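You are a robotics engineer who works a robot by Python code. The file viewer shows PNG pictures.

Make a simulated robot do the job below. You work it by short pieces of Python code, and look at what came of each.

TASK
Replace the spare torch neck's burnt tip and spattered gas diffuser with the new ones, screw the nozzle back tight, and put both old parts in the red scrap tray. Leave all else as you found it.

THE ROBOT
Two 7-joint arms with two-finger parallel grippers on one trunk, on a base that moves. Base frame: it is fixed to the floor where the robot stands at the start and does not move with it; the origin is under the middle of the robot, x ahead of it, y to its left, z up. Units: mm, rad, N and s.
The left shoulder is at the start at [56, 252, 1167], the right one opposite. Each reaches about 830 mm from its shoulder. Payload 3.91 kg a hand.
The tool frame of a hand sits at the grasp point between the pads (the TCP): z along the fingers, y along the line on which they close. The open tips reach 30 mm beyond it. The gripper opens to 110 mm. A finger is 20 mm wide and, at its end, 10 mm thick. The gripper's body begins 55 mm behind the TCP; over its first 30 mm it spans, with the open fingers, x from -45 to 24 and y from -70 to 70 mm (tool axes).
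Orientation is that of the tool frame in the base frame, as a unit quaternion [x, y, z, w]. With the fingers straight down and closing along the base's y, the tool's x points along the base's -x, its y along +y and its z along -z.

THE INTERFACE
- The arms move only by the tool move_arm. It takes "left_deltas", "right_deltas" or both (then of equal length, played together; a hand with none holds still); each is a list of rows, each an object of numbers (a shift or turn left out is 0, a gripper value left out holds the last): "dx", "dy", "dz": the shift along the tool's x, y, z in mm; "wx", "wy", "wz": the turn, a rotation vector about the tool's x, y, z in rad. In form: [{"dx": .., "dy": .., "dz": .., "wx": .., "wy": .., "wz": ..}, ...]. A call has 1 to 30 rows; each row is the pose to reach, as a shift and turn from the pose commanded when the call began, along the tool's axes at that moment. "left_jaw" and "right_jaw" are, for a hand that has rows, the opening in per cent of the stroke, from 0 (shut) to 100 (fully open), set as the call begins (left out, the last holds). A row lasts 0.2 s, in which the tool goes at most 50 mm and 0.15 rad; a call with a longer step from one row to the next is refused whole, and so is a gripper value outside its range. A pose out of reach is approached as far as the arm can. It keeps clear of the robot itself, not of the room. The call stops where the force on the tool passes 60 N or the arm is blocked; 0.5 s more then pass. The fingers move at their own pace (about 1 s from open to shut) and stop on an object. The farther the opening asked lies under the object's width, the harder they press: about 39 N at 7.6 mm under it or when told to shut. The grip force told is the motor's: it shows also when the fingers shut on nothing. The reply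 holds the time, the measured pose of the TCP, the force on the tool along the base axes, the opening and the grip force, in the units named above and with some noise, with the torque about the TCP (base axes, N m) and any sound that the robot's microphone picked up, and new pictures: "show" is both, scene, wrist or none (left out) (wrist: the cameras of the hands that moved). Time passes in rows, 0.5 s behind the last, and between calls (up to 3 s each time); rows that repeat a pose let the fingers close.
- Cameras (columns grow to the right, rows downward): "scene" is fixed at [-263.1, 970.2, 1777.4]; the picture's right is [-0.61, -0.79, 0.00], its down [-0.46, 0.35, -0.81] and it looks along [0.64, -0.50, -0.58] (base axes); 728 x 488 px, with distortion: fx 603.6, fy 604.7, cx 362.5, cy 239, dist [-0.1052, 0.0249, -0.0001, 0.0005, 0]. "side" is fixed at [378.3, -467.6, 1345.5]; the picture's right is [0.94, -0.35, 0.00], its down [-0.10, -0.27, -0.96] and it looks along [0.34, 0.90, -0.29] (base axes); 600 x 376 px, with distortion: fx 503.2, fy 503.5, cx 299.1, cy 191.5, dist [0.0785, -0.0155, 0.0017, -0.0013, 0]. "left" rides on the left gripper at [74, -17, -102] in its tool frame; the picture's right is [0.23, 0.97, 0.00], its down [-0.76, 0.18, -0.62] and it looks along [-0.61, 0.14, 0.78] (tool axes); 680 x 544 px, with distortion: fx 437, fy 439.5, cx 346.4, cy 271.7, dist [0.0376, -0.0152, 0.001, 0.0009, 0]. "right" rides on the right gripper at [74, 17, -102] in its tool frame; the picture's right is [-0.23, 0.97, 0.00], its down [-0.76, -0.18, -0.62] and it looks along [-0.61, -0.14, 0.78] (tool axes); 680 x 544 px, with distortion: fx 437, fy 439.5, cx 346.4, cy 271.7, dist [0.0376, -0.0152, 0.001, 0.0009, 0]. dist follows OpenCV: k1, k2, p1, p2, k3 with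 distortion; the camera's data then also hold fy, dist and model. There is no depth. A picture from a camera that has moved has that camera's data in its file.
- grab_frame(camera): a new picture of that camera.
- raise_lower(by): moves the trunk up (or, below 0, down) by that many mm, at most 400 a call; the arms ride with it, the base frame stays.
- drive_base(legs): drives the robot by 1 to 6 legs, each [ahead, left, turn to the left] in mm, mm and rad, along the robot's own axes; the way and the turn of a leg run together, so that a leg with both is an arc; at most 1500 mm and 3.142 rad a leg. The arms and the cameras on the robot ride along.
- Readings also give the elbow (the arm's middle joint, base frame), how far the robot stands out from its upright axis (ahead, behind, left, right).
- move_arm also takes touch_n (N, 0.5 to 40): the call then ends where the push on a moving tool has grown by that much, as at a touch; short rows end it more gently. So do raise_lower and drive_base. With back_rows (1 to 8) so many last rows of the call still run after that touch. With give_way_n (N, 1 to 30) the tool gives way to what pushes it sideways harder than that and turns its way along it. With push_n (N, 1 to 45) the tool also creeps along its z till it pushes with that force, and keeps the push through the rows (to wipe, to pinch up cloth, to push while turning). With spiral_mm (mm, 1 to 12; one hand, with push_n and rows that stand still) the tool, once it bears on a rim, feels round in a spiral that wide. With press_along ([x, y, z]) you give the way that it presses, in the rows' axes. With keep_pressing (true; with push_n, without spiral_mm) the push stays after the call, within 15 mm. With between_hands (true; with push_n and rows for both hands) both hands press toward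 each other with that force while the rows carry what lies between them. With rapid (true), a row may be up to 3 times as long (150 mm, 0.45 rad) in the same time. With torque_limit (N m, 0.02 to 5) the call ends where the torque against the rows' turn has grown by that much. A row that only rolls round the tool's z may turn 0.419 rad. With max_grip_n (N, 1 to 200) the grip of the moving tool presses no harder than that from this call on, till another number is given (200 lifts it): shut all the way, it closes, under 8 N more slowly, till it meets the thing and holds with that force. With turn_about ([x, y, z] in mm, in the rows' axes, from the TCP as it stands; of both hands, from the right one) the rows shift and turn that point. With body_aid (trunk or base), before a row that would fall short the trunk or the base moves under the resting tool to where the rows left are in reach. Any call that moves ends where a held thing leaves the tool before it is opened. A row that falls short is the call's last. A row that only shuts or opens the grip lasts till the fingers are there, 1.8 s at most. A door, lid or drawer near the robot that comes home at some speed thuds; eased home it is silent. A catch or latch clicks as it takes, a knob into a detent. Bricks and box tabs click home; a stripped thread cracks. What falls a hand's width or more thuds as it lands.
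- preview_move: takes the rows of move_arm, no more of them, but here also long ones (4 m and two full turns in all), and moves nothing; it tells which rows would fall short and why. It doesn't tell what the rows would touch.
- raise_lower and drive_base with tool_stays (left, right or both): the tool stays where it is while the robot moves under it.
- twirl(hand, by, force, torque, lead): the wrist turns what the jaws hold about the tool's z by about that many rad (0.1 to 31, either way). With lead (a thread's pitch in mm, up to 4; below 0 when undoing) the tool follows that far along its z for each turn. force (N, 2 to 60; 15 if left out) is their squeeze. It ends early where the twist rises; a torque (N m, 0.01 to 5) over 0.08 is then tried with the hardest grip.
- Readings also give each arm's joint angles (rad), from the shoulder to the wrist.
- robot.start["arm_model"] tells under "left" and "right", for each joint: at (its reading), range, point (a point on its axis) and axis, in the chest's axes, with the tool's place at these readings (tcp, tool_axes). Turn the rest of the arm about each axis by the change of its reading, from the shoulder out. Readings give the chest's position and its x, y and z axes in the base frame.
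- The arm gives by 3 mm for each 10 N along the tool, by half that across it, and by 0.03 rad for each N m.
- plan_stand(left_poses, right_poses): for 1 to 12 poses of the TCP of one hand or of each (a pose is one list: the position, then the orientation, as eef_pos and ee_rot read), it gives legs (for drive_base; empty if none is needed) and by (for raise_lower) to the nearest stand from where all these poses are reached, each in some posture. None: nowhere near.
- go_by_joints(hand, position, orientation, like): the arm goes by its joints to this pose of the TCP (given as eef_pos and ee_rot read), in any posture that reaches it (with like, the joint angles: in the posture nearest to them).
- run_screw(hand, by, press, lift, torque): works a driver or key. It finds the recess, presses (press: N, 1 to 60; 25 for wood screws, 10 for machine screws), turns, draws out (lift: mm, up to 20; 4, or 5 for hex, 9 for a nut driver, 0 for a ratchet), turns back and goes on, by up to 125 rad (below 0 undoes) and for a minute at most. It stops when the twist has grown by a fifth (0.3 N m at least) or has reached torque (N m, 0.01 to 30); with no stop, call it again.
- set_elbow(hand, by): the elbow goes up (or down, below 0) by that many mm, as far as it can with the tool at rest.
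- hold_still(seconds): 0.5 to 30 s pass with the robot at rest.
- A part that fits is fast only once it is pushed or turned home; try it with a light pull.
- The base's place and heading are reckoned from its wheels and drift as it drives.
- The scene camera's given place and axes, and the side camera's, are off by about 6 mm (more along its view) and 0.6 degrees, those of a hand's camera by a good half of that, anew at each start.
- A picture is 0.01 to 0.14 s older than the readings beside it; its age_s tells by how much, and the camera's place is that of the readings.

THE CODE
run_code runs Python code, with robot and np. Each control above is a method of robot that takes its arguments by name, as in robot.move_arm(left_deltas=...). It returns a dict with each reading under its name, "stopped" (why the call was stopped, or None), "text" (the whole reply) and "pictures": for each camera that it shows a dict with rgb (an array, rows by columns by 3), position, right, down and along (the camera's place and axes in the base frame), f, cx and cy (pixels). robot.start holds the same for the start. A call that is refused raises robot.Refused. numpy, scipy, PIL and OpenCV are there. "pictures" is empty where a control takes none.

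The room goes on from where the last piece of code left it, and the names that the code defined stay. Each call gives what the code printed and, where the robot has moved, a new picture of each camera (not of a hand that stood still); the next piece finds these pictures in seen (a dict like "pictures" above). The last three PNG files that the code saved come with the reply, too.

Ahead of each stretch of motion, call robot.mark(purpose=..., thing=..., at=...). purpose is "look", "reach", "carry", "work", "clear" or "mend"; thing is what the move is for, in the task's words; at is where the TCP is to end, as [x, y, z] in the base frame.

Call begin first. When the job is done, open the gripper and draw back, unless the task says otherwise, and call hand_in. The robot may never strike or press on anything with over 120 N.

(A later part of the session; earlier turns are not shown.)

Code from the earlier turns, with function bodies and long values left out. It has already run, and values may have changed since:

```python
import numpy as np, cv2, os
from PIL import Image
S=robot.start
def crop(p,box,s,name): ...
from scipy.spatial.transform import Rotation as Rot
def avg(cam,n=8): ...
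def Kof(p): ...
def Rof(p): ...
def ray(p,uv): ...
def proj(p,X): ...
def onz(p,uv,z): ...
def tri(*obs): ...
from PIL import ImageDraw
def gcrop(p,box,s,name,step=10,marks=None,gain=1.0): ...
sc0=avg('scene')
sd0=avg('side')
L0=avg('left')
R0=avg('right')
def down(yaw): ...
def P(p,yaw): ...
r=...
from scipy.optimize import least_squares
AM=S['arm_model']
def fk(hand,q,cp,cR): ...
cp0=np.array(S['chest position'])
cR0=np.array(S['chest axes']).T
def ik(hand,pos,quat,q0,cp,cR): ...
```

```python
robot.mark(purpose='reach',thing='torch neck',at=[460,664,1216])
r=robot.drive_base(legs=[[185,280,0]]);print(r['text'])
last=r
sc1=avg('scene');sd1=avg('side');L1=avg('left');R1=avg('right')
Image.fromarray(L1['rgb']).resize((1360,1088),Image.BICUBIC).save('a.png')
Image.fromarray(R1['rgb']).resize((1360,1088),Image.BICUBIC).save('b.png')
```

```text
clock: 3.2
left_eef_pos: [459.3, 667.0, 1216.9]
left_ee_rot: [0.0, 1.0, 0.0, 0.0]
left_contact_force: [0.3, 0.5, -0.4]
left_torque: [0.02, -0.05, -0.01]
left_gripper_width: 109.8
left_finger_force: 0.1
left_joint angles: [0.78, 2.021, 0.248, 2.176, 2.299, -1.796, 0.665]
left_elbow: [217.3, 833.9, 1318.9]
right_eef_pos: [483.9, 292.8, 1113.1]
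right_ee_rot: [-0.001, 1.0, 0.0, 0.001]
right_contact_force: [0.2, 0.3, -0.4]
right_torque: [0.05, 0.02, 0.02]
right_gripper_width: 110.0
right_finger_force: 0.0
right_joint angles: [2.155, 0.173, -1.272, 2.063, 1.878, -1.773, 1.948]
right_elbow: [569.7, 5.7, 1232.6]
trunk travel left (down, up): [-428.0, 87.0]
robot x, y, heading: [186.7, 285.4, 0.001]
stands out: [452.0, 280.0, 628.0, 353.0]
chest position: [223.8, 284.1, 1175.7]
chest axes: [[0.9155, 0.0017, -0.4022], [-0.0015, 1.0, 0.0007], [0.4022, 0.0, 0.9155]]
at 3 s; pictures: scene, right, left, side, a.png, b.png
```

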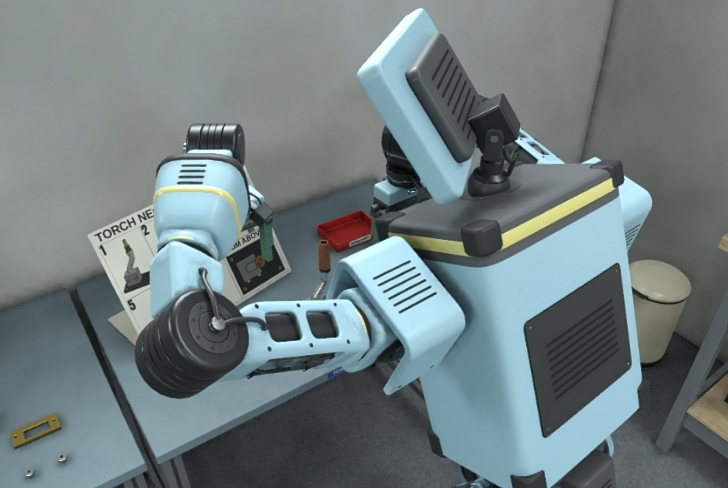

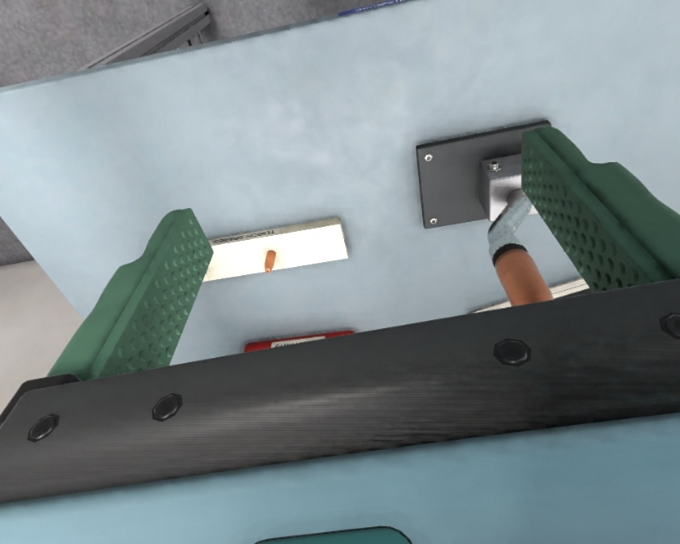

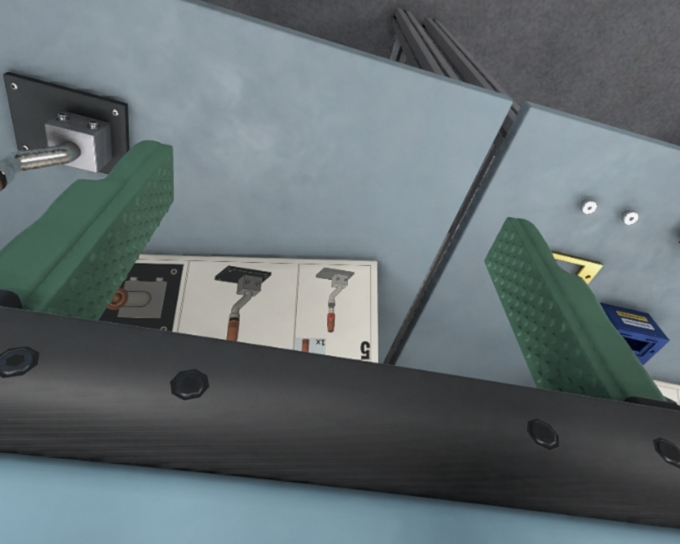

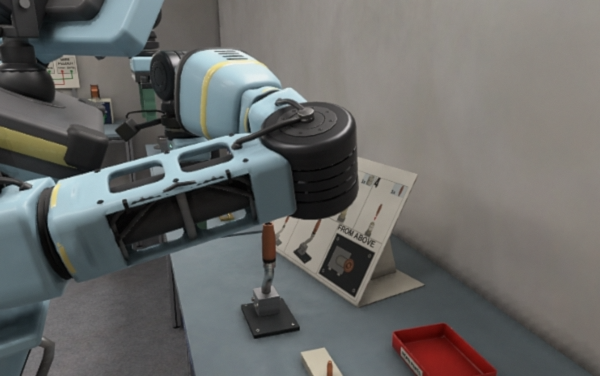

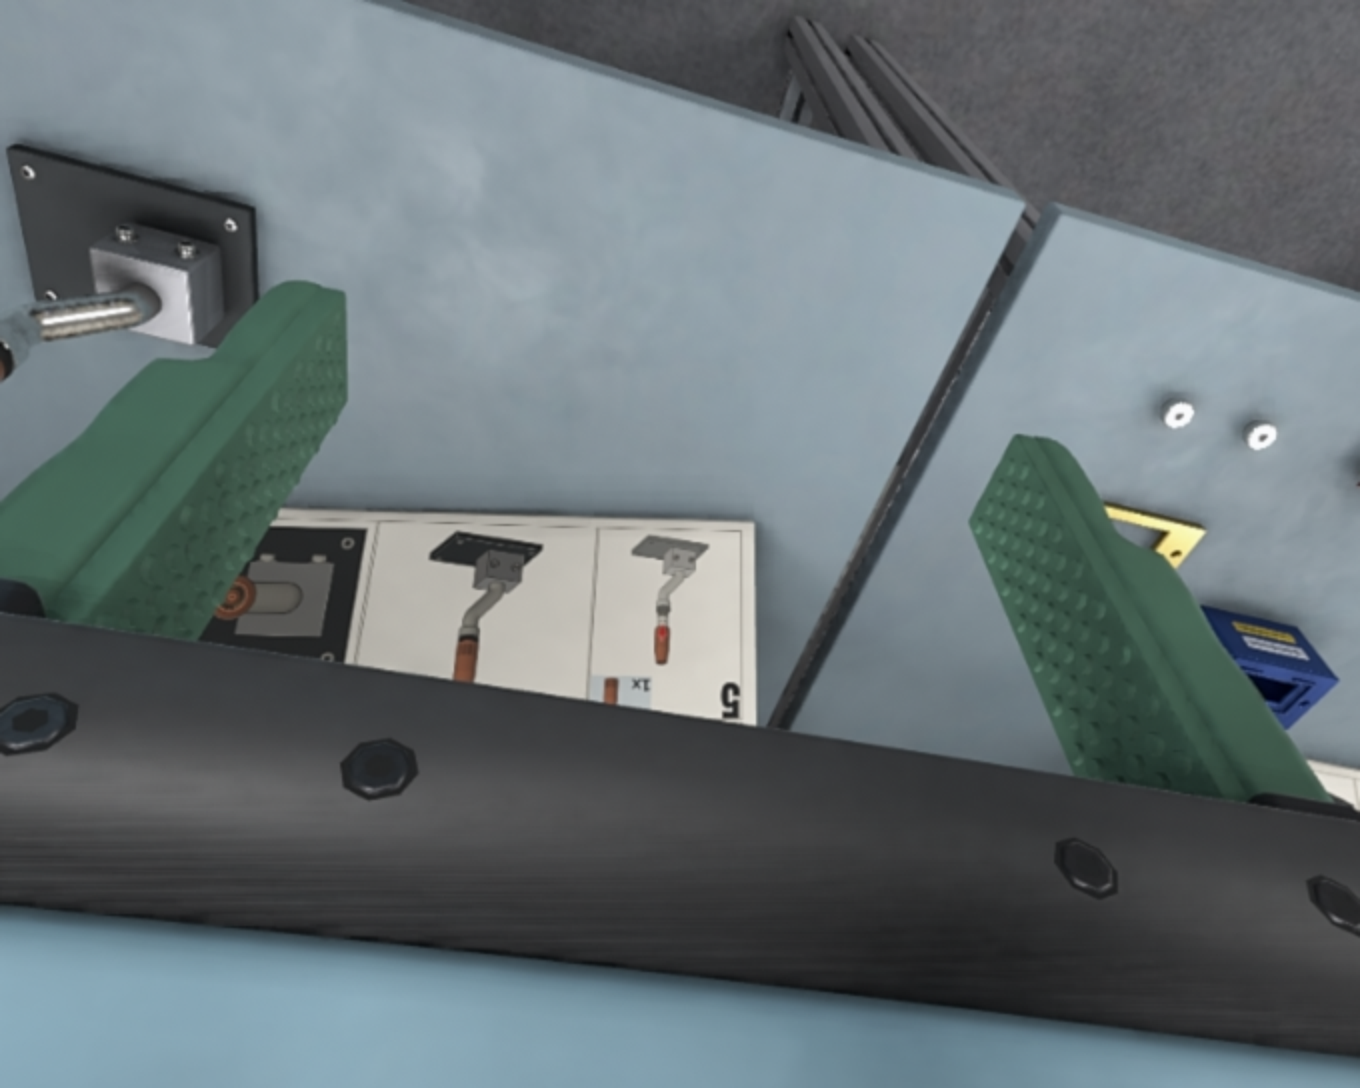

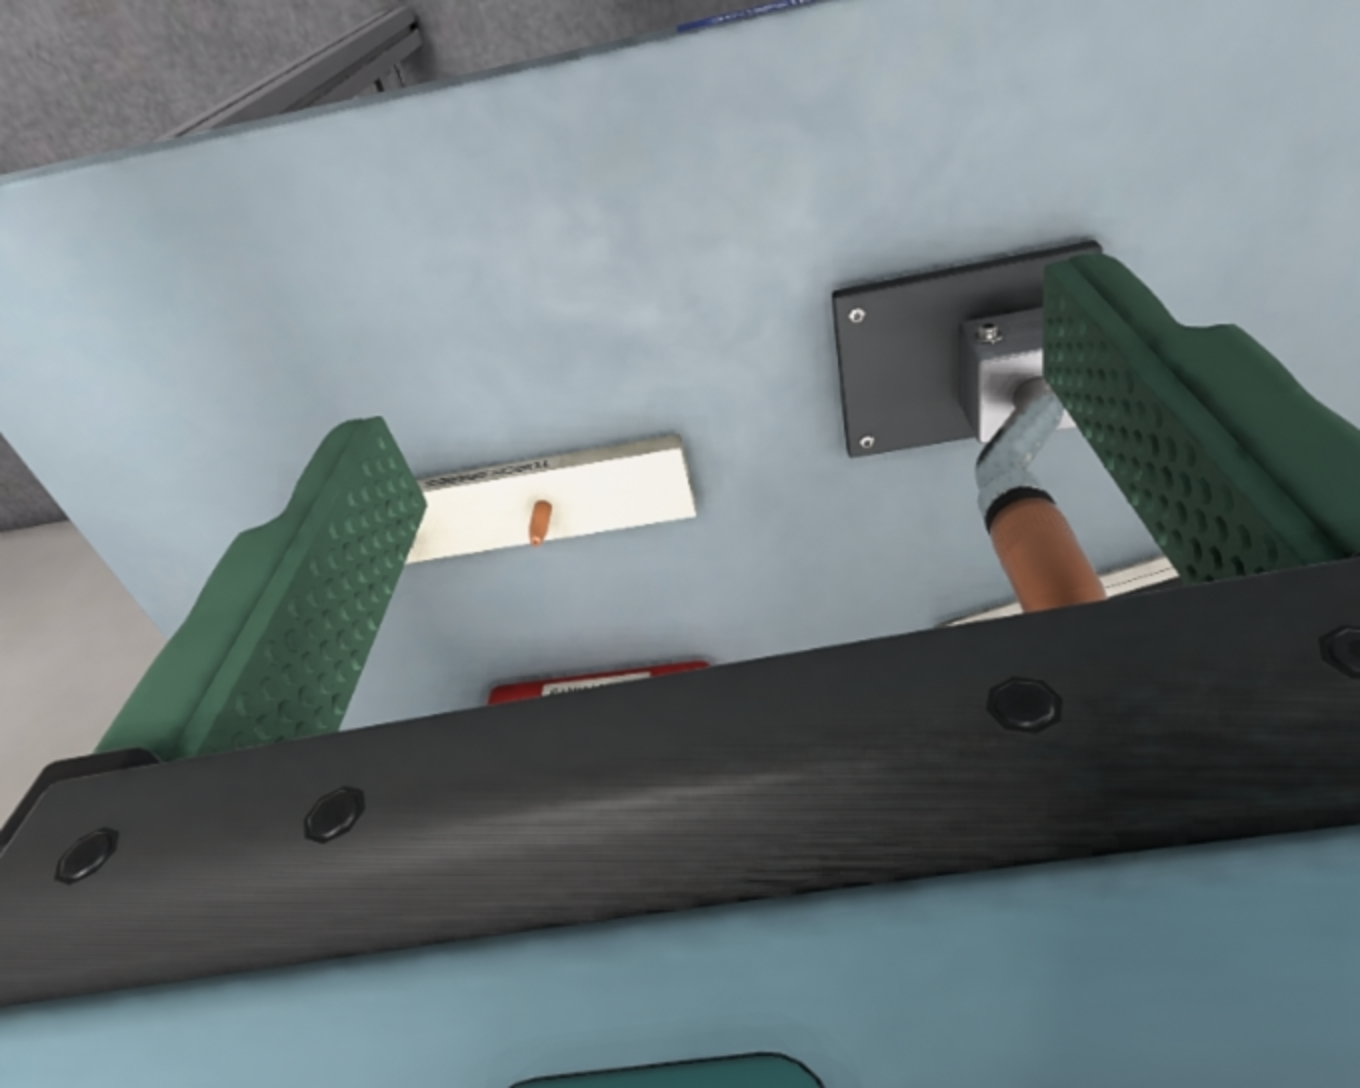

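```python
ps=[robot.grab_frame(camera='left')['pictures']['left'] for i in range(6)]
print([p['position'].tolist() for p in ps]); print([p['along'].tolist() for p in ps])
print(robot.grab_frame(camera='left')['text'])
# nominal mounts from start data
def toolR(q): return Rot.from_quat(q).as_matrix()
for h in ('left','right'):
    for rd,pic in ((S,S['pictures'][h]),(last,L1 if h=='left' else R1)):
        Rt=toolR(rd[h+'_ee_rot']);print(h,(Rt.T@(pic['position']-np.array(rd[h+'_eef_pos']))).round(2),(Rof(pic)@Rt).round(4).tolist())
def mount(h):
    s=-1 if h=='left' else 1
    al=np.array([-0.6080,-0.1410*s,0.7813]);al/=np.linalg.norm(al)
    ri=np.array([-0.2268*s,0.9739,0]);ri-=al*(ri@al);ri/=np.linalg.norm(ri)
    return np.array([74,17*s,-102.]),np.array([ri,np.cross(al,ri),al])
def toolcam(h):
    t,R=mount(h);p=dict(L1);p.update(position=t,right=R[0],down=R[1],along=R[2]);return p
pts=[(x,y,z) for x in(-10,10) for y in(-55,55) for z in (30,20,10,0,-10)]
gcrop(L1,(80,120,600,330),2.6,'a.png',step=20,marks=proj(toolcam('left'),pts))
gcrop(R1,(130,110,620,330),2.6,'b.png',step=20,marks=proj(toolcam('right'),pts))
```

```text
[[385.0, 650.9, 1319.8], [385.0, 650.9, 1319.8], [385.0, 650.9, 1319.8], [385.0, 650.9, 1319.8], [385.0, 650.9, 1319.8], [385.0, 650.9, 1319.8]]
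[[0.6074, 0.1433, -0.7814], [0.6074, 0.1433, -0.7814], [0.6074, 0.1433, -0.7814], [0.6074, 0.1433, -0.7814], [0.6074, 0.1433, -0.7814], [0.6074, 0.1433, -0.7814]]
taken
left [  75.07  -17.05 -102.3 ] [[0.2292, 0.9733, 0.0006], [-0.7611, 0.1796, -0.6233], [-0.6068, 0.1425, 0.782]]
left [  74.3  -16.1 -102.9] [[0.2277, 0.9737, -0.0016], [-0.7612, 0.1769, -0.624], [-0.6074, 0.1433, 0.7814]]
right [  73.09   18.7  -103.25] [[-0.2278, 0.9737, -0.001], [-0.7608, -0.1787, -0.6238], [-0.6075, -0.1413, 0.7816]]
right [  73.07   15.45 -101.95] [[-0.2276, 0.9738, -0.0009], [-0.7606, -0.1784, -0.6243], [-0.608, -0.1414, 0.7813]]
at 3 s; pictures: a.png, b.png
```

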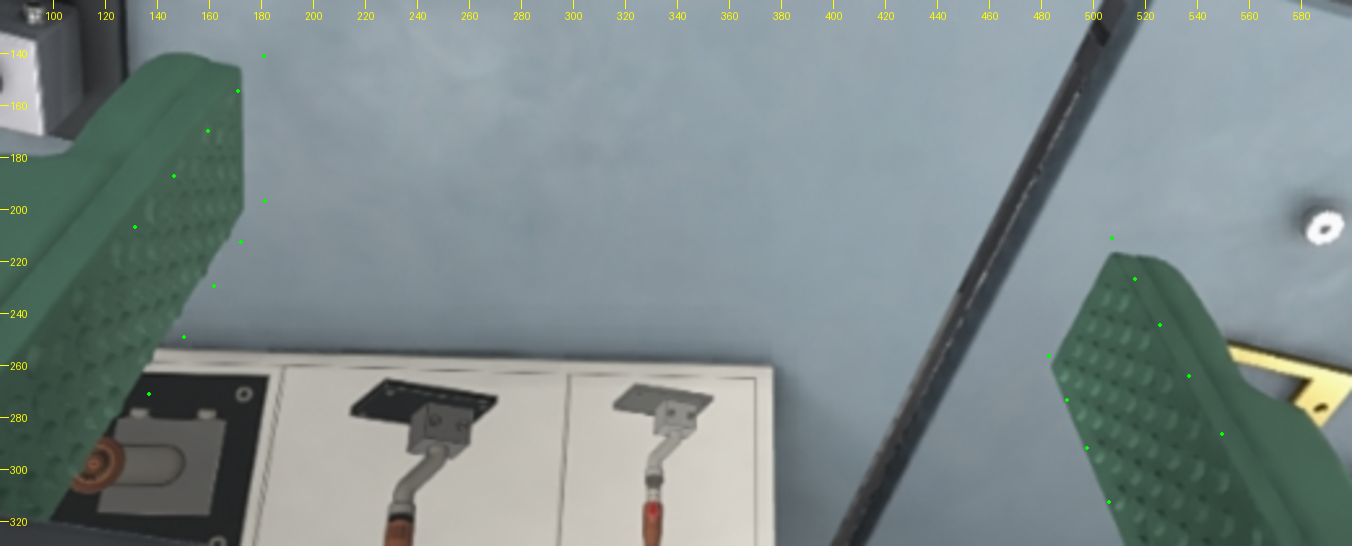

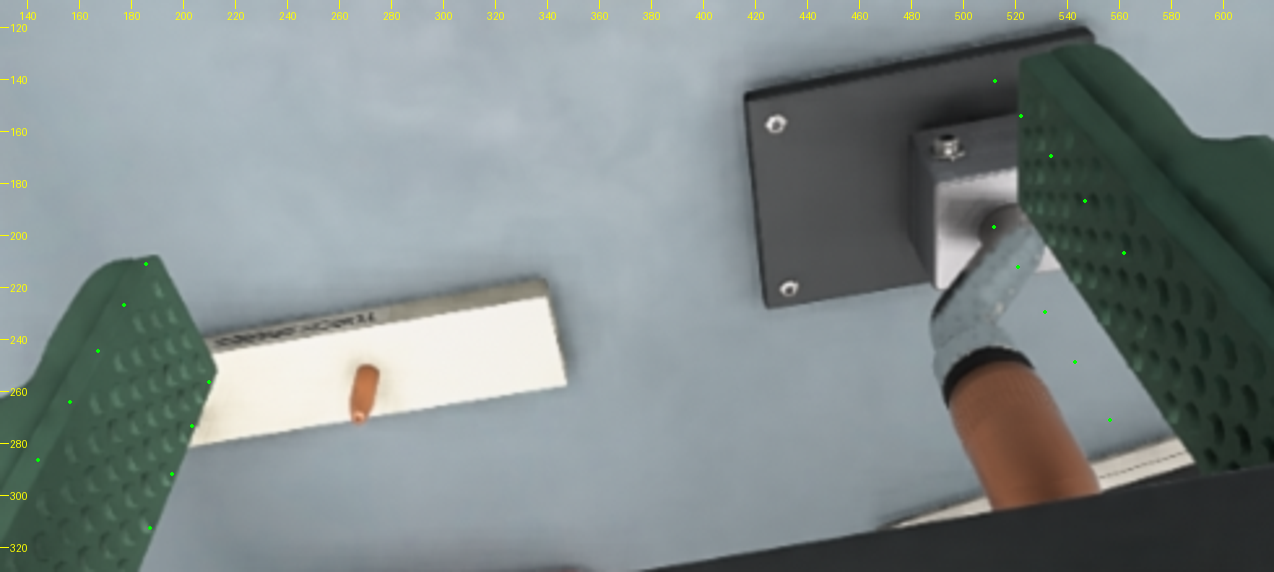

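```python
def zooms(items,name,h=12,s=12,cols=4,gain=1.0):
    W=(2*h+1)*s;rows=(len(items)+cols-1)//cols
    out=Image.new('RGB',(W*min(cols,len(items)),W*rows))
    for i,(p,uv,lab) in enumerate(items):
        u,v=int(round(uv[0])),int(round(uv[1]))
        a=Image.fromarray(p['rgb']).crop((u-h,v-h,u+h+1,v+h+1)).resize((W,W),Image.BICUBIC)
        a=np.asarray(a).astype(float);lo,hi=np.percentile(a,0.5),np.percentile(a,99.8)
        a=Image.fromarray(np.clip((a-lo)/(hi-lo+1)*255,0,255).astype(np.uint8));d=ImageDraw.Draw(a)
        x=(uv[0]-u+h+.5)*s;y=(uv[1]-v+h+.5)*s
        for a0,a1 in ((-14,-4),(4,14)):
            d.line([(x+a0,y),(x+a1,y)],fill=(255,0,255));d.line([(x,y+a0),(x,y+a1)],fill=(255,0,255))
        d.text((3,3),f'{lab} {uv[0]:.1f},{uv[1]:.1f}',fill=(255,255,0));d.rectangle([0,0,W-1,W-1],outline=(0,0,0))
        out.paste(a,((i%cols)*W,(i//cols)*W))
    out.save(name)
zooms([(L1,(172,145.5),'L'),(L1,(173,200),'L'),(L1,(507.5,216.5),'L'),(L1,(484,260.5),'L'),(R1,(190,207.5),'R'),(R1,(212.5,251.5),'R'),(R1,(521.5,132.5),'R'),(R1,(521,188),'R')],'a.png')
zooms([(L1,(13.7,86),'sNR'),(L1,(115,112),'sNL'),(L1,(62.5,116),'bR'),(L1,(93,124.5),'bL'),(R1,(428,157.2),'sNR'),(R1,(433,220.5),'sFR'),(R1,(494,166),'bR'),(R1,(267.7,269.8),'tip'),(R1,(339.3,223.5),'stNL'),(R1,(347.5,257.7),'stFL'),(L1,(377,260.7),'cardBL'),(sc0,(150.7,359),'cardBL'),(sd1,(292.4,323.7),'sFR'),(sd1,(257,329),'sNR'),(sd1,(329.3,361),'tip'),(sd1,(267.6,223.2),'noz')],'b.png')
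```

```text
at 3 s; pictures: a.png, b.png
```

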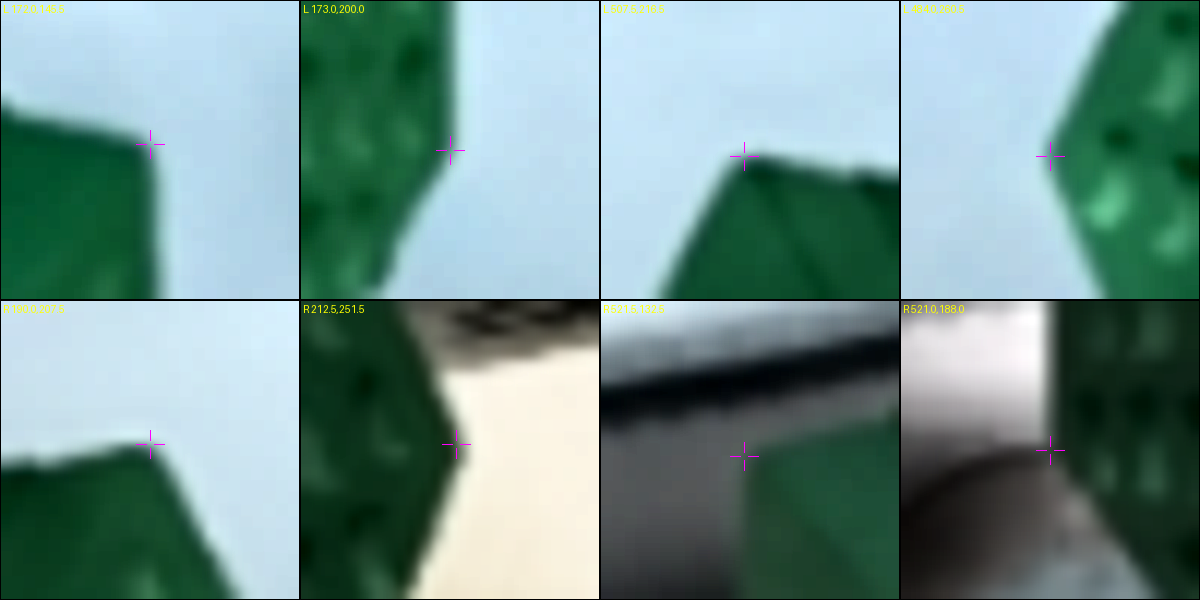

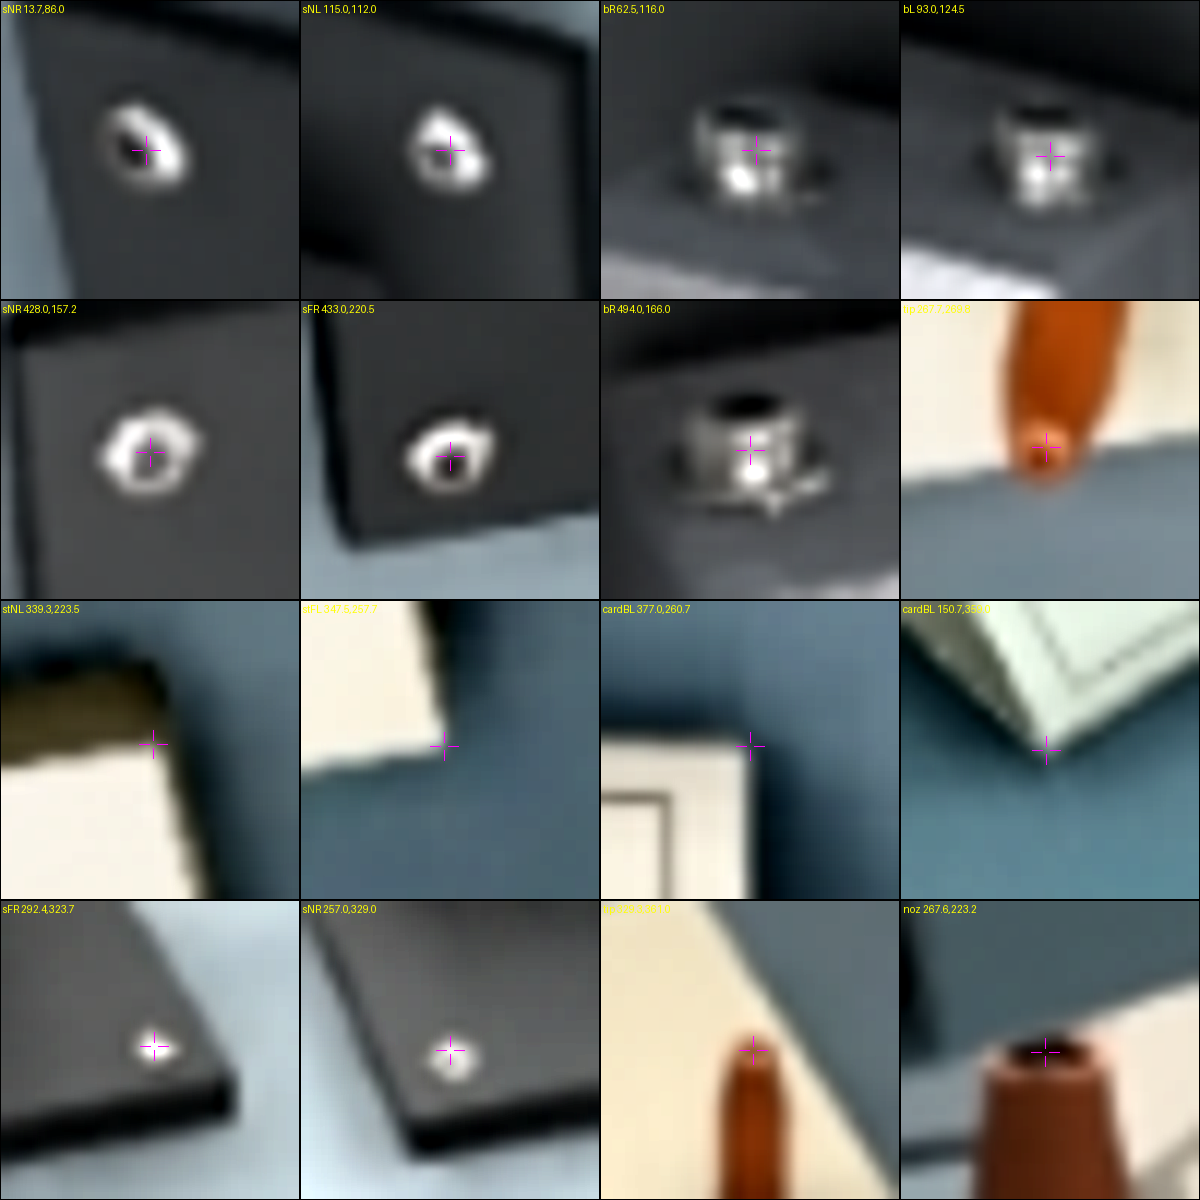

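```python
def tool_from_pic(h,p):
    t,Rm=mount(h);Rt=Rof(p).T@Rm  # tool->base
    Rt=Rot.from_matrix(Rt).as_matrix();return p['position']-Rt@t,Rt
VIEWS={};OBS=[]
def addview(name,cam,p,pre=False,pose=None,sig=0.7):
    v=dict(cam=cam,p=p,pre=pre,sig=sig)
    if cam in('left','right'): v['pose']=pose if pose is not None else tool_from_pic(cam,p)
    VIEWS[name]=v
def ob(view,**kw):
    for k,uv in kw.items():
        OBS[:]=[o for o in OBS if not(o[0]==view and o[1]==k)]
        OBS.append((view,k,np.array(uv[:2],float),uv[2] if len(uv)>2 else 0.5))
addview('sc','scene',sc0);addview('sd','side',sd1);addview('L0','left',L0,pre=True);addview('L1','left',L1);addview('R1','right',R1)
ob('sc',noz=(323.2,241.7),tip=(388.9,258.2),sFR=(332.5,295),sNR=(348.3,311),sNL=(312.2,328),stFL=(358.3,274.6),stNL=(368.5,283.5),cardBL=(150.7,359.3),cardBR=(290.9,270.3),cardTR=(243.3,162.5),trNL=(337.5,243,1),trFL=(316.5,225.5,1))
ob('sd',noz=(267.6,223.3),tip=(329.3,361),sFR=(292.4,323.7),sNR=(257.2,329.5),stFL=(324.2,347),stNL=(300,351.8),cardBR=(357.5,306,1),cardTR=(417,174,1),trNL=(392.5,332,1),trFL=(444,323,1))
ob('L0',tip=(124.3,298.8),sFR=(256,305.2),sNR=(263,269.8),sNL=(331.8,284),stFL=(189.5,307),stNL=(191.3,285))
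ob('L1',sNR=(13.0,86.2),sNL=(114.4,112.4),cardBL=(377,260.5))
ob('R1',sNR=(428,157.8),sFR=(433,221),tip=(267.5,270.5),stNL=(339.3,223.5),stFL=(347.7,257.7))
FING={'left':[((1,-1),(172.2,145.2)),((-1,-1),(173.3,200)),((1,1),(507,216.2)),((-1,1),(483.7,260.7))],
      'right':[((1,-1),(190.2,207.2)),((-1,-1),(213,251.8)),((1,1),(521.4,132.2)),((-1,1),(521,188.2))]}
CAL={c:np.zeros(6) for c in('left','right','scene','side')}
def pj(p,pos,Rm,X):
    Xc=(np.atleast_2d(X)-pos)@Rm.T;x=Xc[:,0]/Xc[:,2];y=Xc[:,1]/Xc[:,2];k1,k2,p1,p2,k3=p['dist'];r2=x*x+y*y
    g=1+k1*r2+k2*r2*r2;xd=x*g+2*p1*x*y+p2*(r2+2*x*x);yd=y*g+p1*(r2+2*y*y)+2*p2*x*y
    return np.c_[p['f']*xd+p['cx'],p['fy']*yd+p['cy']].squeeze()
def calmount(h,c=None):
    c=CAL[h] if c is None else c;t,Rm=mount(h);return t+c[:3],Rm@Rot.from_rotvec(c[3:]).as_matrix().T
def campose(v,c,d=np.zeros(6),pre=np.zeros(3)):
    if v['cam'] in('left','right'):
        T,Rt=v['pose'];T=T+d[:3];Rt=Rot.from_rotvec(d[3:]).as_matrix()@Rt
        if v['pre']:
            Rz=Rot.from_euler('z',pre[2]).as_matrix();T=Rz@T+[pre[0],pre[1],0];Rt=Rz@Rt
        t,Rm=calmount(v['cam'],c);return T+Rt@t,Rm@Rt.T
    return v['p']['position']+c[:3],Rof(v['p'])@Rot.from_rotvec(c[3:]).as_matrix().T
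PTS={};VD={};EXTRA=[]
def BA(verbose=True):
    global FG
    names=sorted({o[1] for o in OBS});hv=[n for n,v in VIEWS.items() if 'pose' in v];cams=list(CAL)
    for n in names:
        if n not in PTS: PTS[n]=tri(*[(VIEWS[o[0]]['p'],o[2]) for o in OBS if o[1]==n])[0]
    x0=np.r_[np.concatenate([CAL[c] for c in cams]),np.zeros(3),[10,55,30],np.zeros(6*len(hv)),np.concatenate([PTS[n] for n in names])]
    def un(x):
        C={c:x[6*i:6*i+6] for i,c in enumerate(cams)};pre=x[24:27];fg=x[27:30]
        D={n:x[30+6*i:36+6*i] for i,n in enumerate(hv)};k=30+6*len(hv)
        return C,pre,fg,D,{n:x[k+3*i:k+3*i+3] for i,n in enumerate(names)}
    def f(x):
        C,pre,fg,D,X=un(x);r=[]
        cp={n:campose(v,C[v['cam']],D.get(n,np.zeros(6)),pre) for n,v in VIEWS.items()}
        for vn,n,uv,s in OBS: r.append((pj(VIEWS[vn]['p'],*cp[vn],X[n])-uv)/s)
        for h in FING:
            t,Rm=calmount(h,C[h])
            for (sx,sy),uv in FING[h]: r.append((pj(L1,t,Rm,np.array([sx*fg[0],sy*fg[1],fg[2]]))-uv)/0.5)
        for c in cams:
            k=1 if c in('scene','side') else .55
            r.append(C[c]/(k*np.r_[5,5,5,.008,.008,.008]))
        r.append(pre/[4,4,.005]);r.append((fg-[10,55,30])/[1,.3,.7])
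        for n in hv: r.append(D[n]/np.r_[[VIEWS[n]['sig']]*3,[.001]*3])
        for e in EXTRA: r.append(np.atleast_1d(e(X)))
        return np.concatenate(r)
    s=least_squares(f,x0,x_scale='jac');C,pre,FG,D,X=un(s.x)
    sd=np.sqrt(np.diag(np.linalg.inv(s.jac.T@s.jac)));Cs,_,_,_,Xs=un(sd)
    CAL.update(C);PTS.update(X);VD.update(D)
    if verbose:
        print('chi2',round(2*s.cost,1),'dof',len(s.fun)-len(x0),'fg',FG.round(2),'pre',pre.round(3))
        for c in cams: print(c,C[c][:3].round(2),np.degrees(C[c][3:]).round(2),'+-',Cs[c][:3].round(1))
        for n in names: print(n,X[n].round(1),Xs[n].round(1))
        print([(o[0],o[1],(s.fun[2*i:2*i+2]*o[3]).round(1).tolist()) for i,o in enumerate(OBS) if np.abs(s.fun[2*i:2*i+2]).max()>2])
def calpic(cam,p,pose=None):
    v=dict(cam=cam,p=p,pre=False)
    if cam in('left','right'): v['pose']=pose if pose is not None else tool_from_pic(cam,p)
    pos,Rm=campose(v,CAL[cam]);q=dict(p);q.update(position=pos,right=Rm[0],down=Rm[1],along=Rm[2]);return q
EXTRA.append(lambda X:np.array([X['sNR'][2]-X['sNL'][2],X['sNR'][2]-X['sFR'][2],X['stNL'][2]-X['stFL'][2],X['cardBL'][2]-X['cardBR'][2]])/0.4)
BA()
```

```text
chi2 19.7 dof 56 fg [ 9.63 55.13 29.85] pre [4.020e-01 1.465e+00 1.000e-03]
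left [-0.55  1.69  3.5 ] [0.1  0.12 0.09] +- [0.5 0.5 0.9]
right [-2.23 -2.65  0.31] [-0.21 -0.01  0.34] +- [0.6 0.6 0.9]
scene [-1.66 -1.    2.67] [-0.47 -0.35  0.04] +- [4.  4.3 4.2]
side [-0.87 -1.78  2.19] [ 0.37 -0.04 -0.14] +- [3.7 4.1 4. ]
cardBL [737.8 778.4 822.9] [2.5 1.8 2.9]
cardBR [821.4 363.3 822.9] [2.8 1.9 2.9]
cardTR [ 965.8  392.3 1083.6] [3.6 2.1 2.7]
noz [ 636.8  380.3 1022.5] [2.  1.7 2.2]
sFR [670.2 338.7 828.3] [1.9 1.3 2.4]
sNL [604.  441.9 828.3] [1.6 1.1 2.4]
sNR [600.3 341.7 828.3] [1.5 1.2 2.4]
stFL [693.7 242.3 831.1] [1.9 1.4 2.4]
stNL [649.  244.1 831.2] [1.7 1.4 2.4]
tip [667.9 163.1 861.4] [1.8 1.5 2.2]
trFL [922.6 213.9 846.7] [3.5 2.7 3.5]
trNL [816.3 217.9 848.5] [3.  2.6 3.2]
[]
at 3 s; pictures: none, as the robot has not moved
```

```python
from scipy.interpolate import CubicSpline, PchipInterpolator
from scipy.spatial.transform import Slerp
def Rdown(yaw): return Rot.from_quat(down(yaw)).as_matrix()
CMD={'left':(np.array([459.7,666.8,1216.8]),Rdown(0.0012)),'right':(np.array([483.8,291.9,1112.8]),Rdown(0.0015))}
def row(h,p,R):
    p0,R0=CMD[h];d=R0.T@(np.array(p)-p0);w=Rot.from_matrix(R0.T@R).as_rotvec()
    return dict(dx=float(d[0]),dy=float(d[1]),dz=float(d[2]),wx=float(w[0]),wy=float(w[1]),wz=float(w[2]))
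def path(h,wps,Rend=None,n=None,step=32,rot=(0,1)):
    p0,R0=CMD[h];Rend=R0 if Rend is None else Rend
    Pw=np.array([p0]+[np.array(w,float) for w in wps]);s=np.r_[0,np.cumsum(np.linalg.norm(np.diff(Pw,axis=0),axis=1)+1e-6)]
    f=PchipInterpolator(s,Pw);ss=np.linspace(0,s[-1],400);pp=f(ss);al=np.r_[0,np.cumsum(np.linalg.norm(np.diff(pp,axis=0),axis=1)+1e-9)]
    ang=Rot.from_matrix(R0.T@Rend).magnitude()
    if n is None: n=int(max(np.ceil(al[-1]/step),np.ceil(ang/0.10/(rot[1]-rot[0])),2))
    t=np.arange(1,n+1)/n;e=0.35*t+0.65*(3*t**2-2*t**3)
    sl=Slerp([0,1],Rot.from_matrix([R0,Rend]))
    return [(f(np.interp(x*al[-1],al,ss)),sl(float(np.clip((x-rot[0])/(rot[1]-rot[0]),0,1))).as_matrix()) for x in e]
LOG=[]
def go(left=None,right=None,preview=False,quiet=False,**kw):
    global last
    a={}
    if left and right:
        n=max(len(left),len(right));left=left+[left[-1]]*(n-len(left));right=right+[right[-1]]*(n-len(right))
    for h,ps in(('left',left),('right',right)):
        if ps: a[h+'_deltas']=[row(h,*x) for x in ps]
    if preview:
        r=robot.preview_move(**a);print(r['text']);return r
    r=robot.move_arm(**a,**kw);last=r
    for h,ps in(('left',left),('right',right)):
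        if ps: CMD[h]=(np.array(ps[-1][0],float),ps[-1][1])
    LOG.append((r,dict(CMD)))
    if not quiet: print(r['text'])
    for h,ps in(('left',left),('right',right)):
        if ps: print(h,'meas-cmd',(np.array(r[h+'_eef_pos'])-CMD[h][0]).round(1),Rot.from_matrix(toolR(r[h+'_ee_rot'])@CMD[h][1].T).as_rotvec().round(4))
    return r
pl=path('left',[(560,520,1160),(637,380,1078)],Rdown(-0.4),n=12)
pr=path('right',[(600,120,1085)],Rdown(0.25),n=7)
go(left=pl,right=pr,preview=True)
```

```text
left hand would fall short: row 11, 12 (row 11: joint 2 at its end (1 is at the shoulder); short by 14.0 mm and 0.017 rad; another posture of the arm reaches the last pose; with body_aid the robot looks for a place from which the rows are in reach)
at 3 s; pictures: scene, side
```

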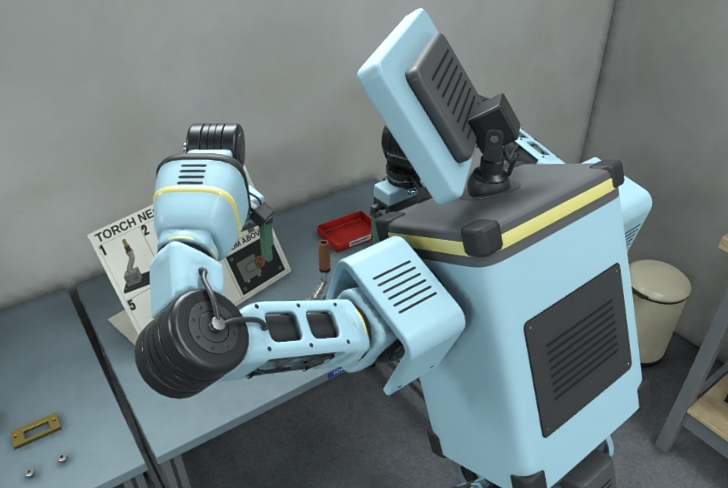

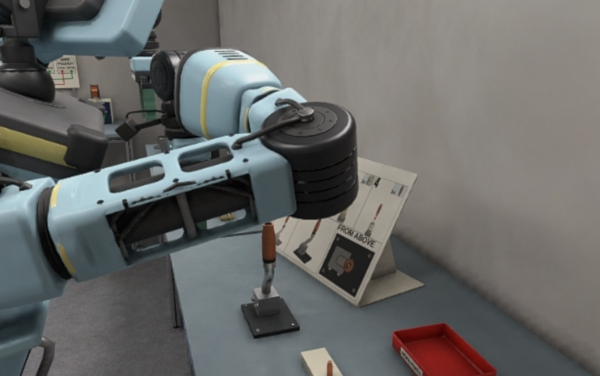

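```python
cp=np.array(last['chest position']);cR=np.array(last['chest axes']).T
qL=np.array(last['left_joint angles'])
for seed in ([2.0,0.4,-1.4,1.9,1.6,-1.6,1.0],[1.7,0.4,-1.1,1.9,1.9,-1.7,1.0],[2.2,0.6,-1.7,1.9,1.6,-1.5,1.0]):
  for tgt in [(637,380,1090)]:
    q,e=ik('left',np.array(tgt),down(-0.4),np.array(seed),cp,cR);print('target',q.round(2),round(e,2),fk('left',q,cp,cR)[2][3].round())
    q2,e=ik('left',np.array((637,380,1000)),down(-0.4),q,cp,cR);print(' low',q2.round(2),round(e,2))
    for t in np.linspace(0,1,9):
        p,R,pts=fk('left',qL+(q-qL)*t,cp,cR);print('   ',p.round(),R[:,2].round(2),'elbow',pts[3].round())
```

```text
target [ 2.1   0.49 -1.37  1.82  1.74 -1.79  0.96] 0.0 [ 547.  667. 1209.]
 low [ 1.96  0.51 -1.47  1.88  1.58 -1.66  0.97] 0.0
    [ 461.  669. 1218.] [ 0.  0. -1.] elbow [ 214.  832. 1320.]
    [ 479.  689. 1190.] [ 0.03 -0.17 -0.98] elbow [ 223.  857. 1258.]
    [ 507.  687. 1158.] [ 0.04 -0.31 -0.95] elbow [ 253.  868. 1201.]
    [ 541.  663. 1130.] [ 0.01 -0.41 -0.91] elbow [ 299.  865. 1156.]
    [ 576.  619. 1109.] [-0.04 -0.45 -0.89] elbow [ 356.  848. 1128.]
    [ 605.  560. 1098.] [-0.09 -0.42 -0.9 ] elbow [ 417.  817. 1121.]
    [ 624.  496. 1094.] [-0.12 -0.34 -0.93] elbow [ 473.  775. 1135.]
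    [ 633.  433. 1092.] [-0.09 -0.19 -0.98] elbow [ 518.  724. 1166.]
    [ 637.  380. 1090.] [ 0. -0. -1.] elbow [ 547.  667. 1209.]
target [ 1.96  0.45 -1.2   1.82  1.64 -1.92  0.98] 0.0 [ 553.  657. 1172.]
 low [ 1.82  0.49 -1.3   1.88  1.48 -1.8   0.96] 0.0
    [ 461.  669. 1218.] [ 0.  0. -1.] elbow [ 214.  832. 1320.]
    [ 479.  691. 1190.] [ 0.03 -0.15 -0.99] elbow [ 225.  858. 1257.]
    [ 506.  692. 1157.] [ 0.03 -0.28 -0.96] elbow [ 255.  869. 1199.]
    [ 539.  672. 1127.] [ 0.   -0.37 -0.93] elbow [ 301.  865. 1151.]
    [ 574.  631. 1104.] [-0.05 -0.4  -0.91] elbow [ 357.  846. 1119.]
    [ 604.  574. 1091.] [-0.09 -0.38 -0.92] elbow [ 417.  814. 1107.]
    [ 625.  509. 1087.] [-0.12 -0.3  -0.95] elbow [ 474.  770. 1113.]
    [ 636.  442. 1087.] [-0.09 -0.17 -0.98] elbow [ 521.  717. 1136.]
    [ 637.  380. 1090.] [ 0. -0. -1.] elbow [ 553.  657. 1172.]
target [ 2.27  0.5  -1.59  1.82  1.85 -1.63  0.93] 0.0 [ 535.  670. 1255.]
 low [ 2.14  0.51 -1.68  1.88  1.68 -1.49  0.96] 0.0
    [ 461.  669. 1218.] [ 0.  0. -1.] elbow [ 214.  832. 1320.]
    [ 480.  686. 1190.] [ 0.04 -0.19 -0.98] elbow [ 222.  857. 1257.]
    [ 509.  680. 1159.] [ 0.05 -0.35 -0.93] elbow [ 251.  869. 1201.]
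    [ 544.  651. 1132.] [ 0.01 -0.46 -0.89] elbow [ 299.  865. 1158.]
    [ 579.  601. 1115.] [-0.04 -0.5  -0.86] elbow [ 358.  848. 1137.]
    [ 605.  540. 1106.] [-0.1  -0.47 -0.87] elbow [ 420.  817. 1138.]
    [ 621.  475. 1101.] [-0.13 -0.37 -0.92] elbow [ 474.  776. 1161.]
    [ 629.  419. 1096.] [-0.1  -0.21 -0.97] elbow [ 514.  726. 1202.]
    [ 637.  380. 1090.] [ 0. -0. -1.] elbow [ 535.  670. 1255.]
at 3 s; pictures: none, as the robot has not moved
```

```python
robot.mark(purpose='clear',thing='torch neck',at=[600,120,1085])
pr=path('right',[(600,120,1085)],Rdown(0.25),n=7)
go(right=pr,right_jaw=45,quiet=True)
R2=avg('right')
robot.mark(purpose='reach',thing='nozzle',at=[637,380,1082])
r=robot.go_by_joints(hand='left',position=[637,380,1082],orientation=[float(x) for x in down(-0.4)],like=[2.1,0.49,-1.37,1.82,1.74,-1.79,0.96]);print(r['text']);last=r
CMD['left']=(np.array([637,380,1082.]),Rdown(-0.4))
L2=avg('left');R2b=avg('right')
Image.fromarray(L2['rgb']).crop((0,0,680,400)).resize((1360,800),Image.BICUBIC).save('a.png')
Image.fromarray(R2b['rgb']).crop((0,0,680,400)).resize((1360,800),Image.BICUBIC).save('b.png')
```

```text
right meas-cmd [ 1.5  1.1 -0.8] [ 0.0045 -0.0035  0.0027]
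clock: 8.8
left_eef_pos: [636.8, 379.3, 1081.1]
left_ee_rot: [0.199, 0.98, 0.0, -0.001]
left_contact_force: [-0.1, -0.2, 0.0]
left_torque: [-0.01, 0.02, 0.01]
left_gripper_width: 109.8
left_finger_force: 0.0
left_joint angles: [2.044, 0.483, -1.349, 1.829, 1.698, -1.801, 0.967]
left_elbow: [547.9, 666.5, 1196.0]
right_eef_pos: [601.5, 120.5, 1085.8]
right_ee_rot: [-0.125, 0.992, 0.001, 0.002]
right_contact_force: [0.1, -0.7, 1.2]
right_torque: [0.01, -0.04, 0.05]
right_gripper_width: 49.3
right_finger_force: 0.0
right_joint angles: [2.077, 0.723, -1.354, 2.047, 1.766, -1.782, 1.103]
right_elbow: [508.3, -163.2, 1202.9]
trunk travel left (down, up): [-432.0, 82.0]
robot x, y, heading: [187.0, 285.8, 0.001]
stands out: [499.0, 280.0, 446.0, 519.0]
chest position: [222.8, 283.9, 1180.0]
chest axes: [[0.9187, 0.0015, -0.3949], [-0.0016, 1.0, 0.0001], [0.3949, 0.0006, 0.9187]]
at 9 s; pictures: scene, right, left, side, a.png, b.png
```

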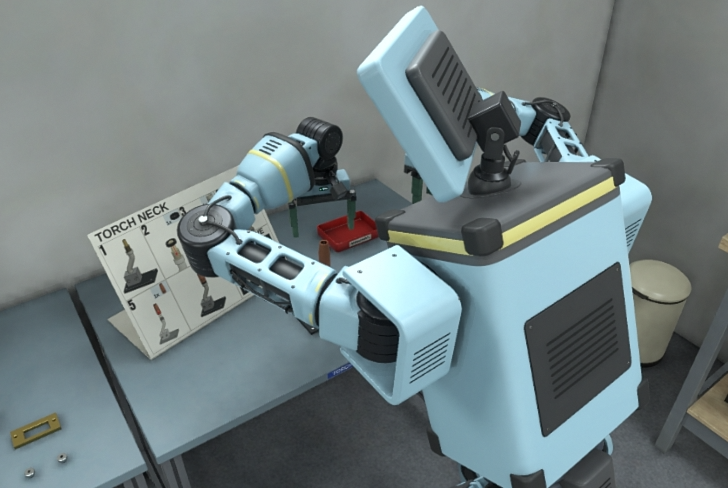

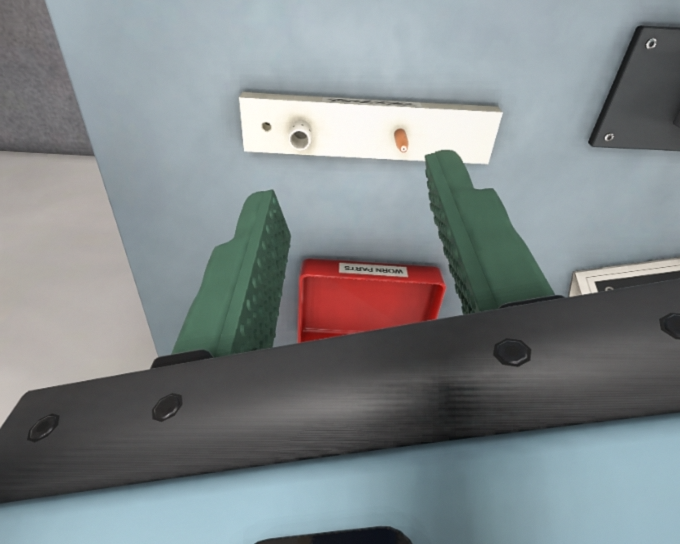

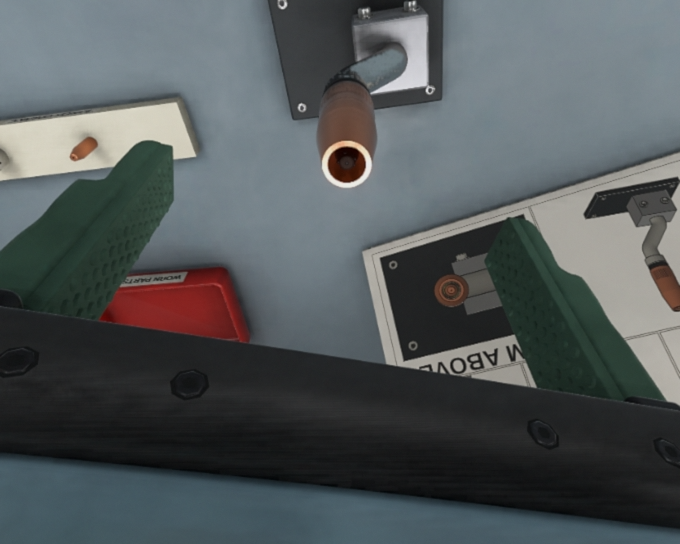

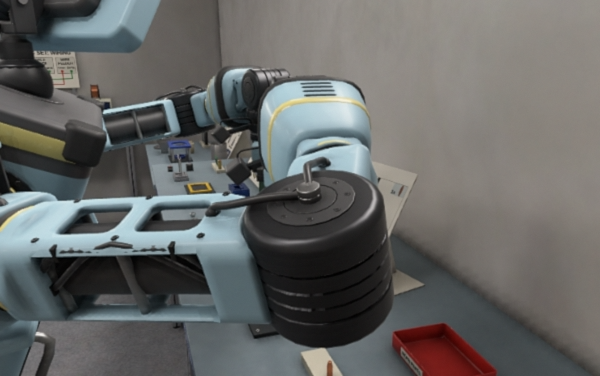

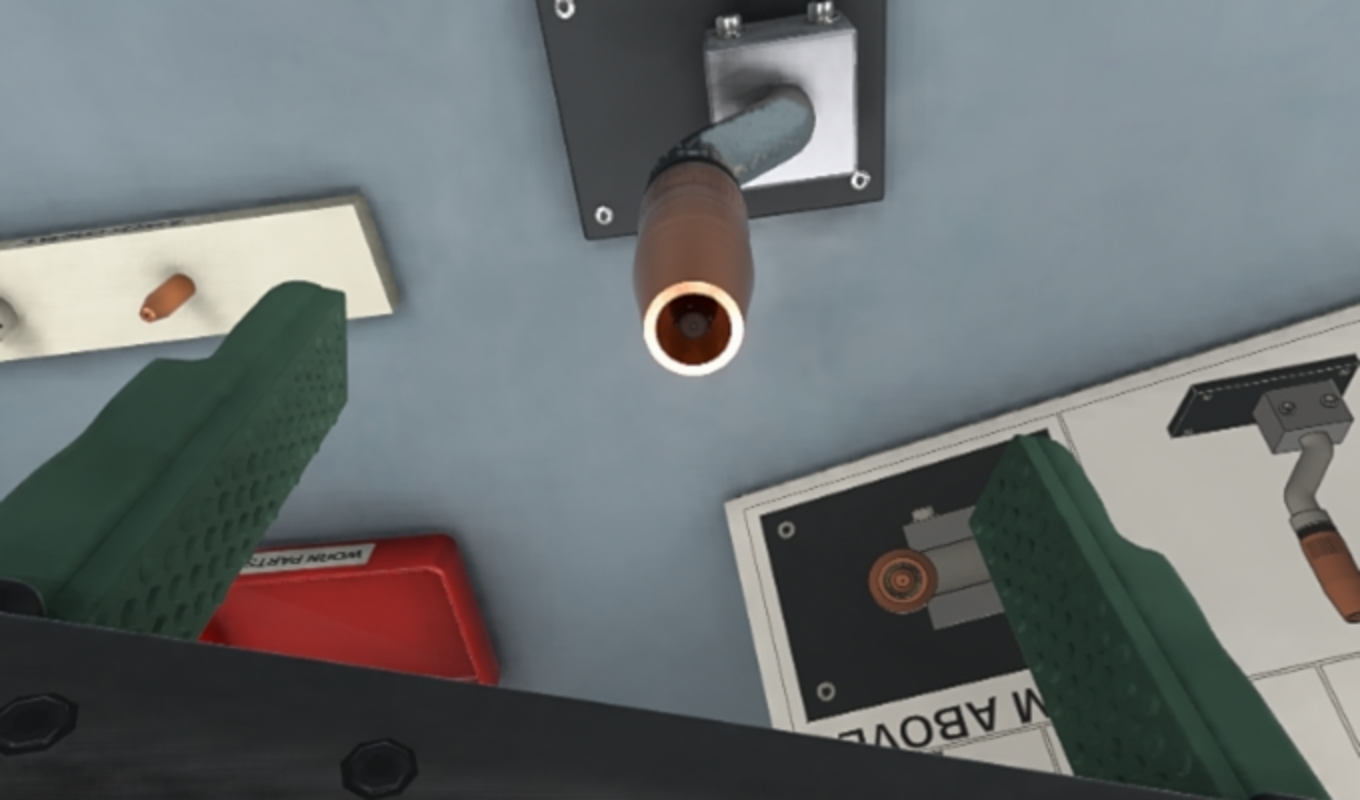

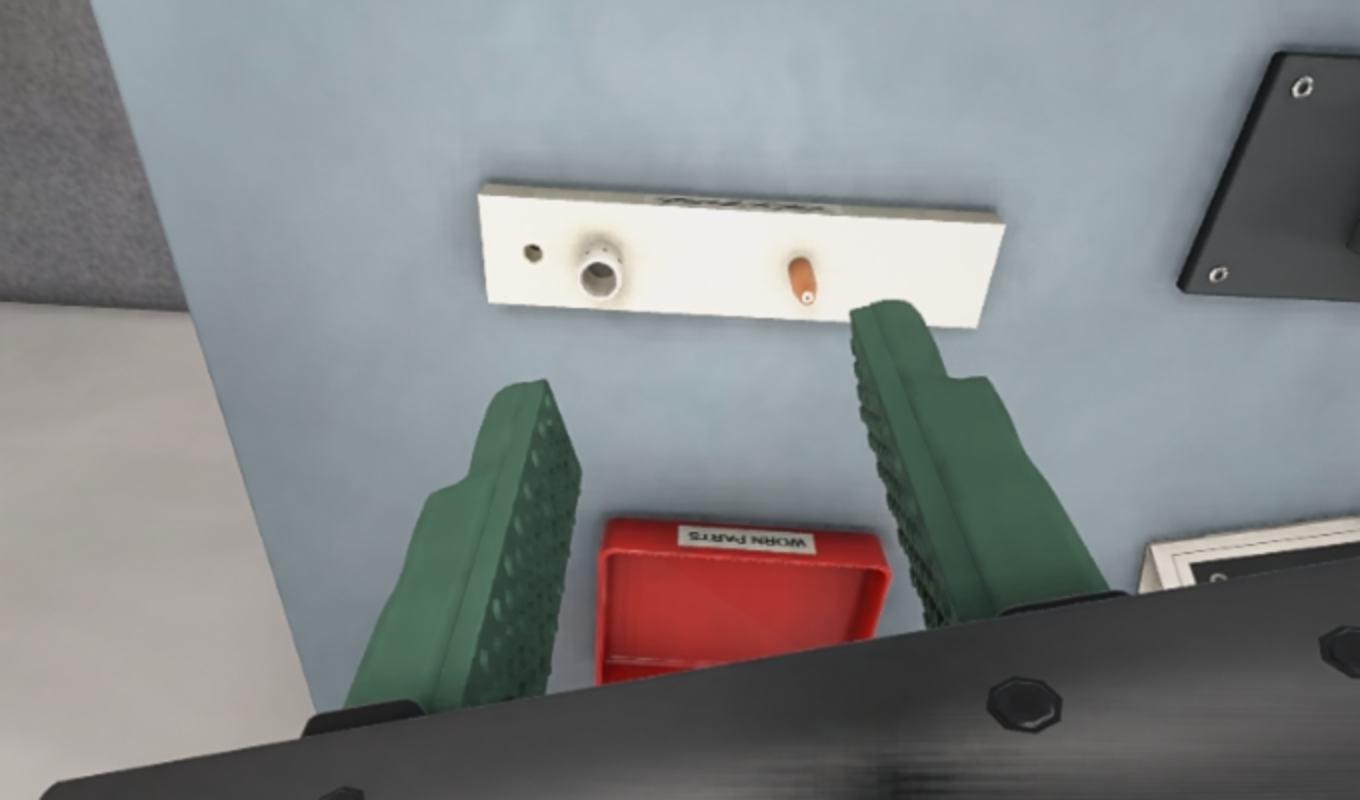

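```python
R2=R2b
zooms([(L2,(282,3.5),'sNR'),(L2,(301.7,107.3),'sFR'),(L2,(430,89.8),'sFL'),(L2,(73.8,156.5),'tip'),(L2,(176.8,101.8),'stNL'),(L2,(196.5,156.5),'stFL'),(L2,(362,251),'cardBR'),(R2,(651,43.3),'sNR'),(R2,(608.8,136.8),'sFR'),(R2,(403.3,148.5),'tip'),(R2,(502,111.7),'stNL'),(R2,(488,163.5),'stFL'),(R2,(238.8,96.7),'stNR'),(R2,(243.5,151),'stFR'),(R2,(299.5,139),'dif'),(R2,(573.5,271.5),'cardBR')],'a.png')
gcrop(L2,(305,60,390,200),8,'b.png',marks=[(346.6,164)])
gcrop(R2,(250,100,420,165),8,'c.png')
```

```text
at 9 s; pictures: a.png, b.png, c.png
```

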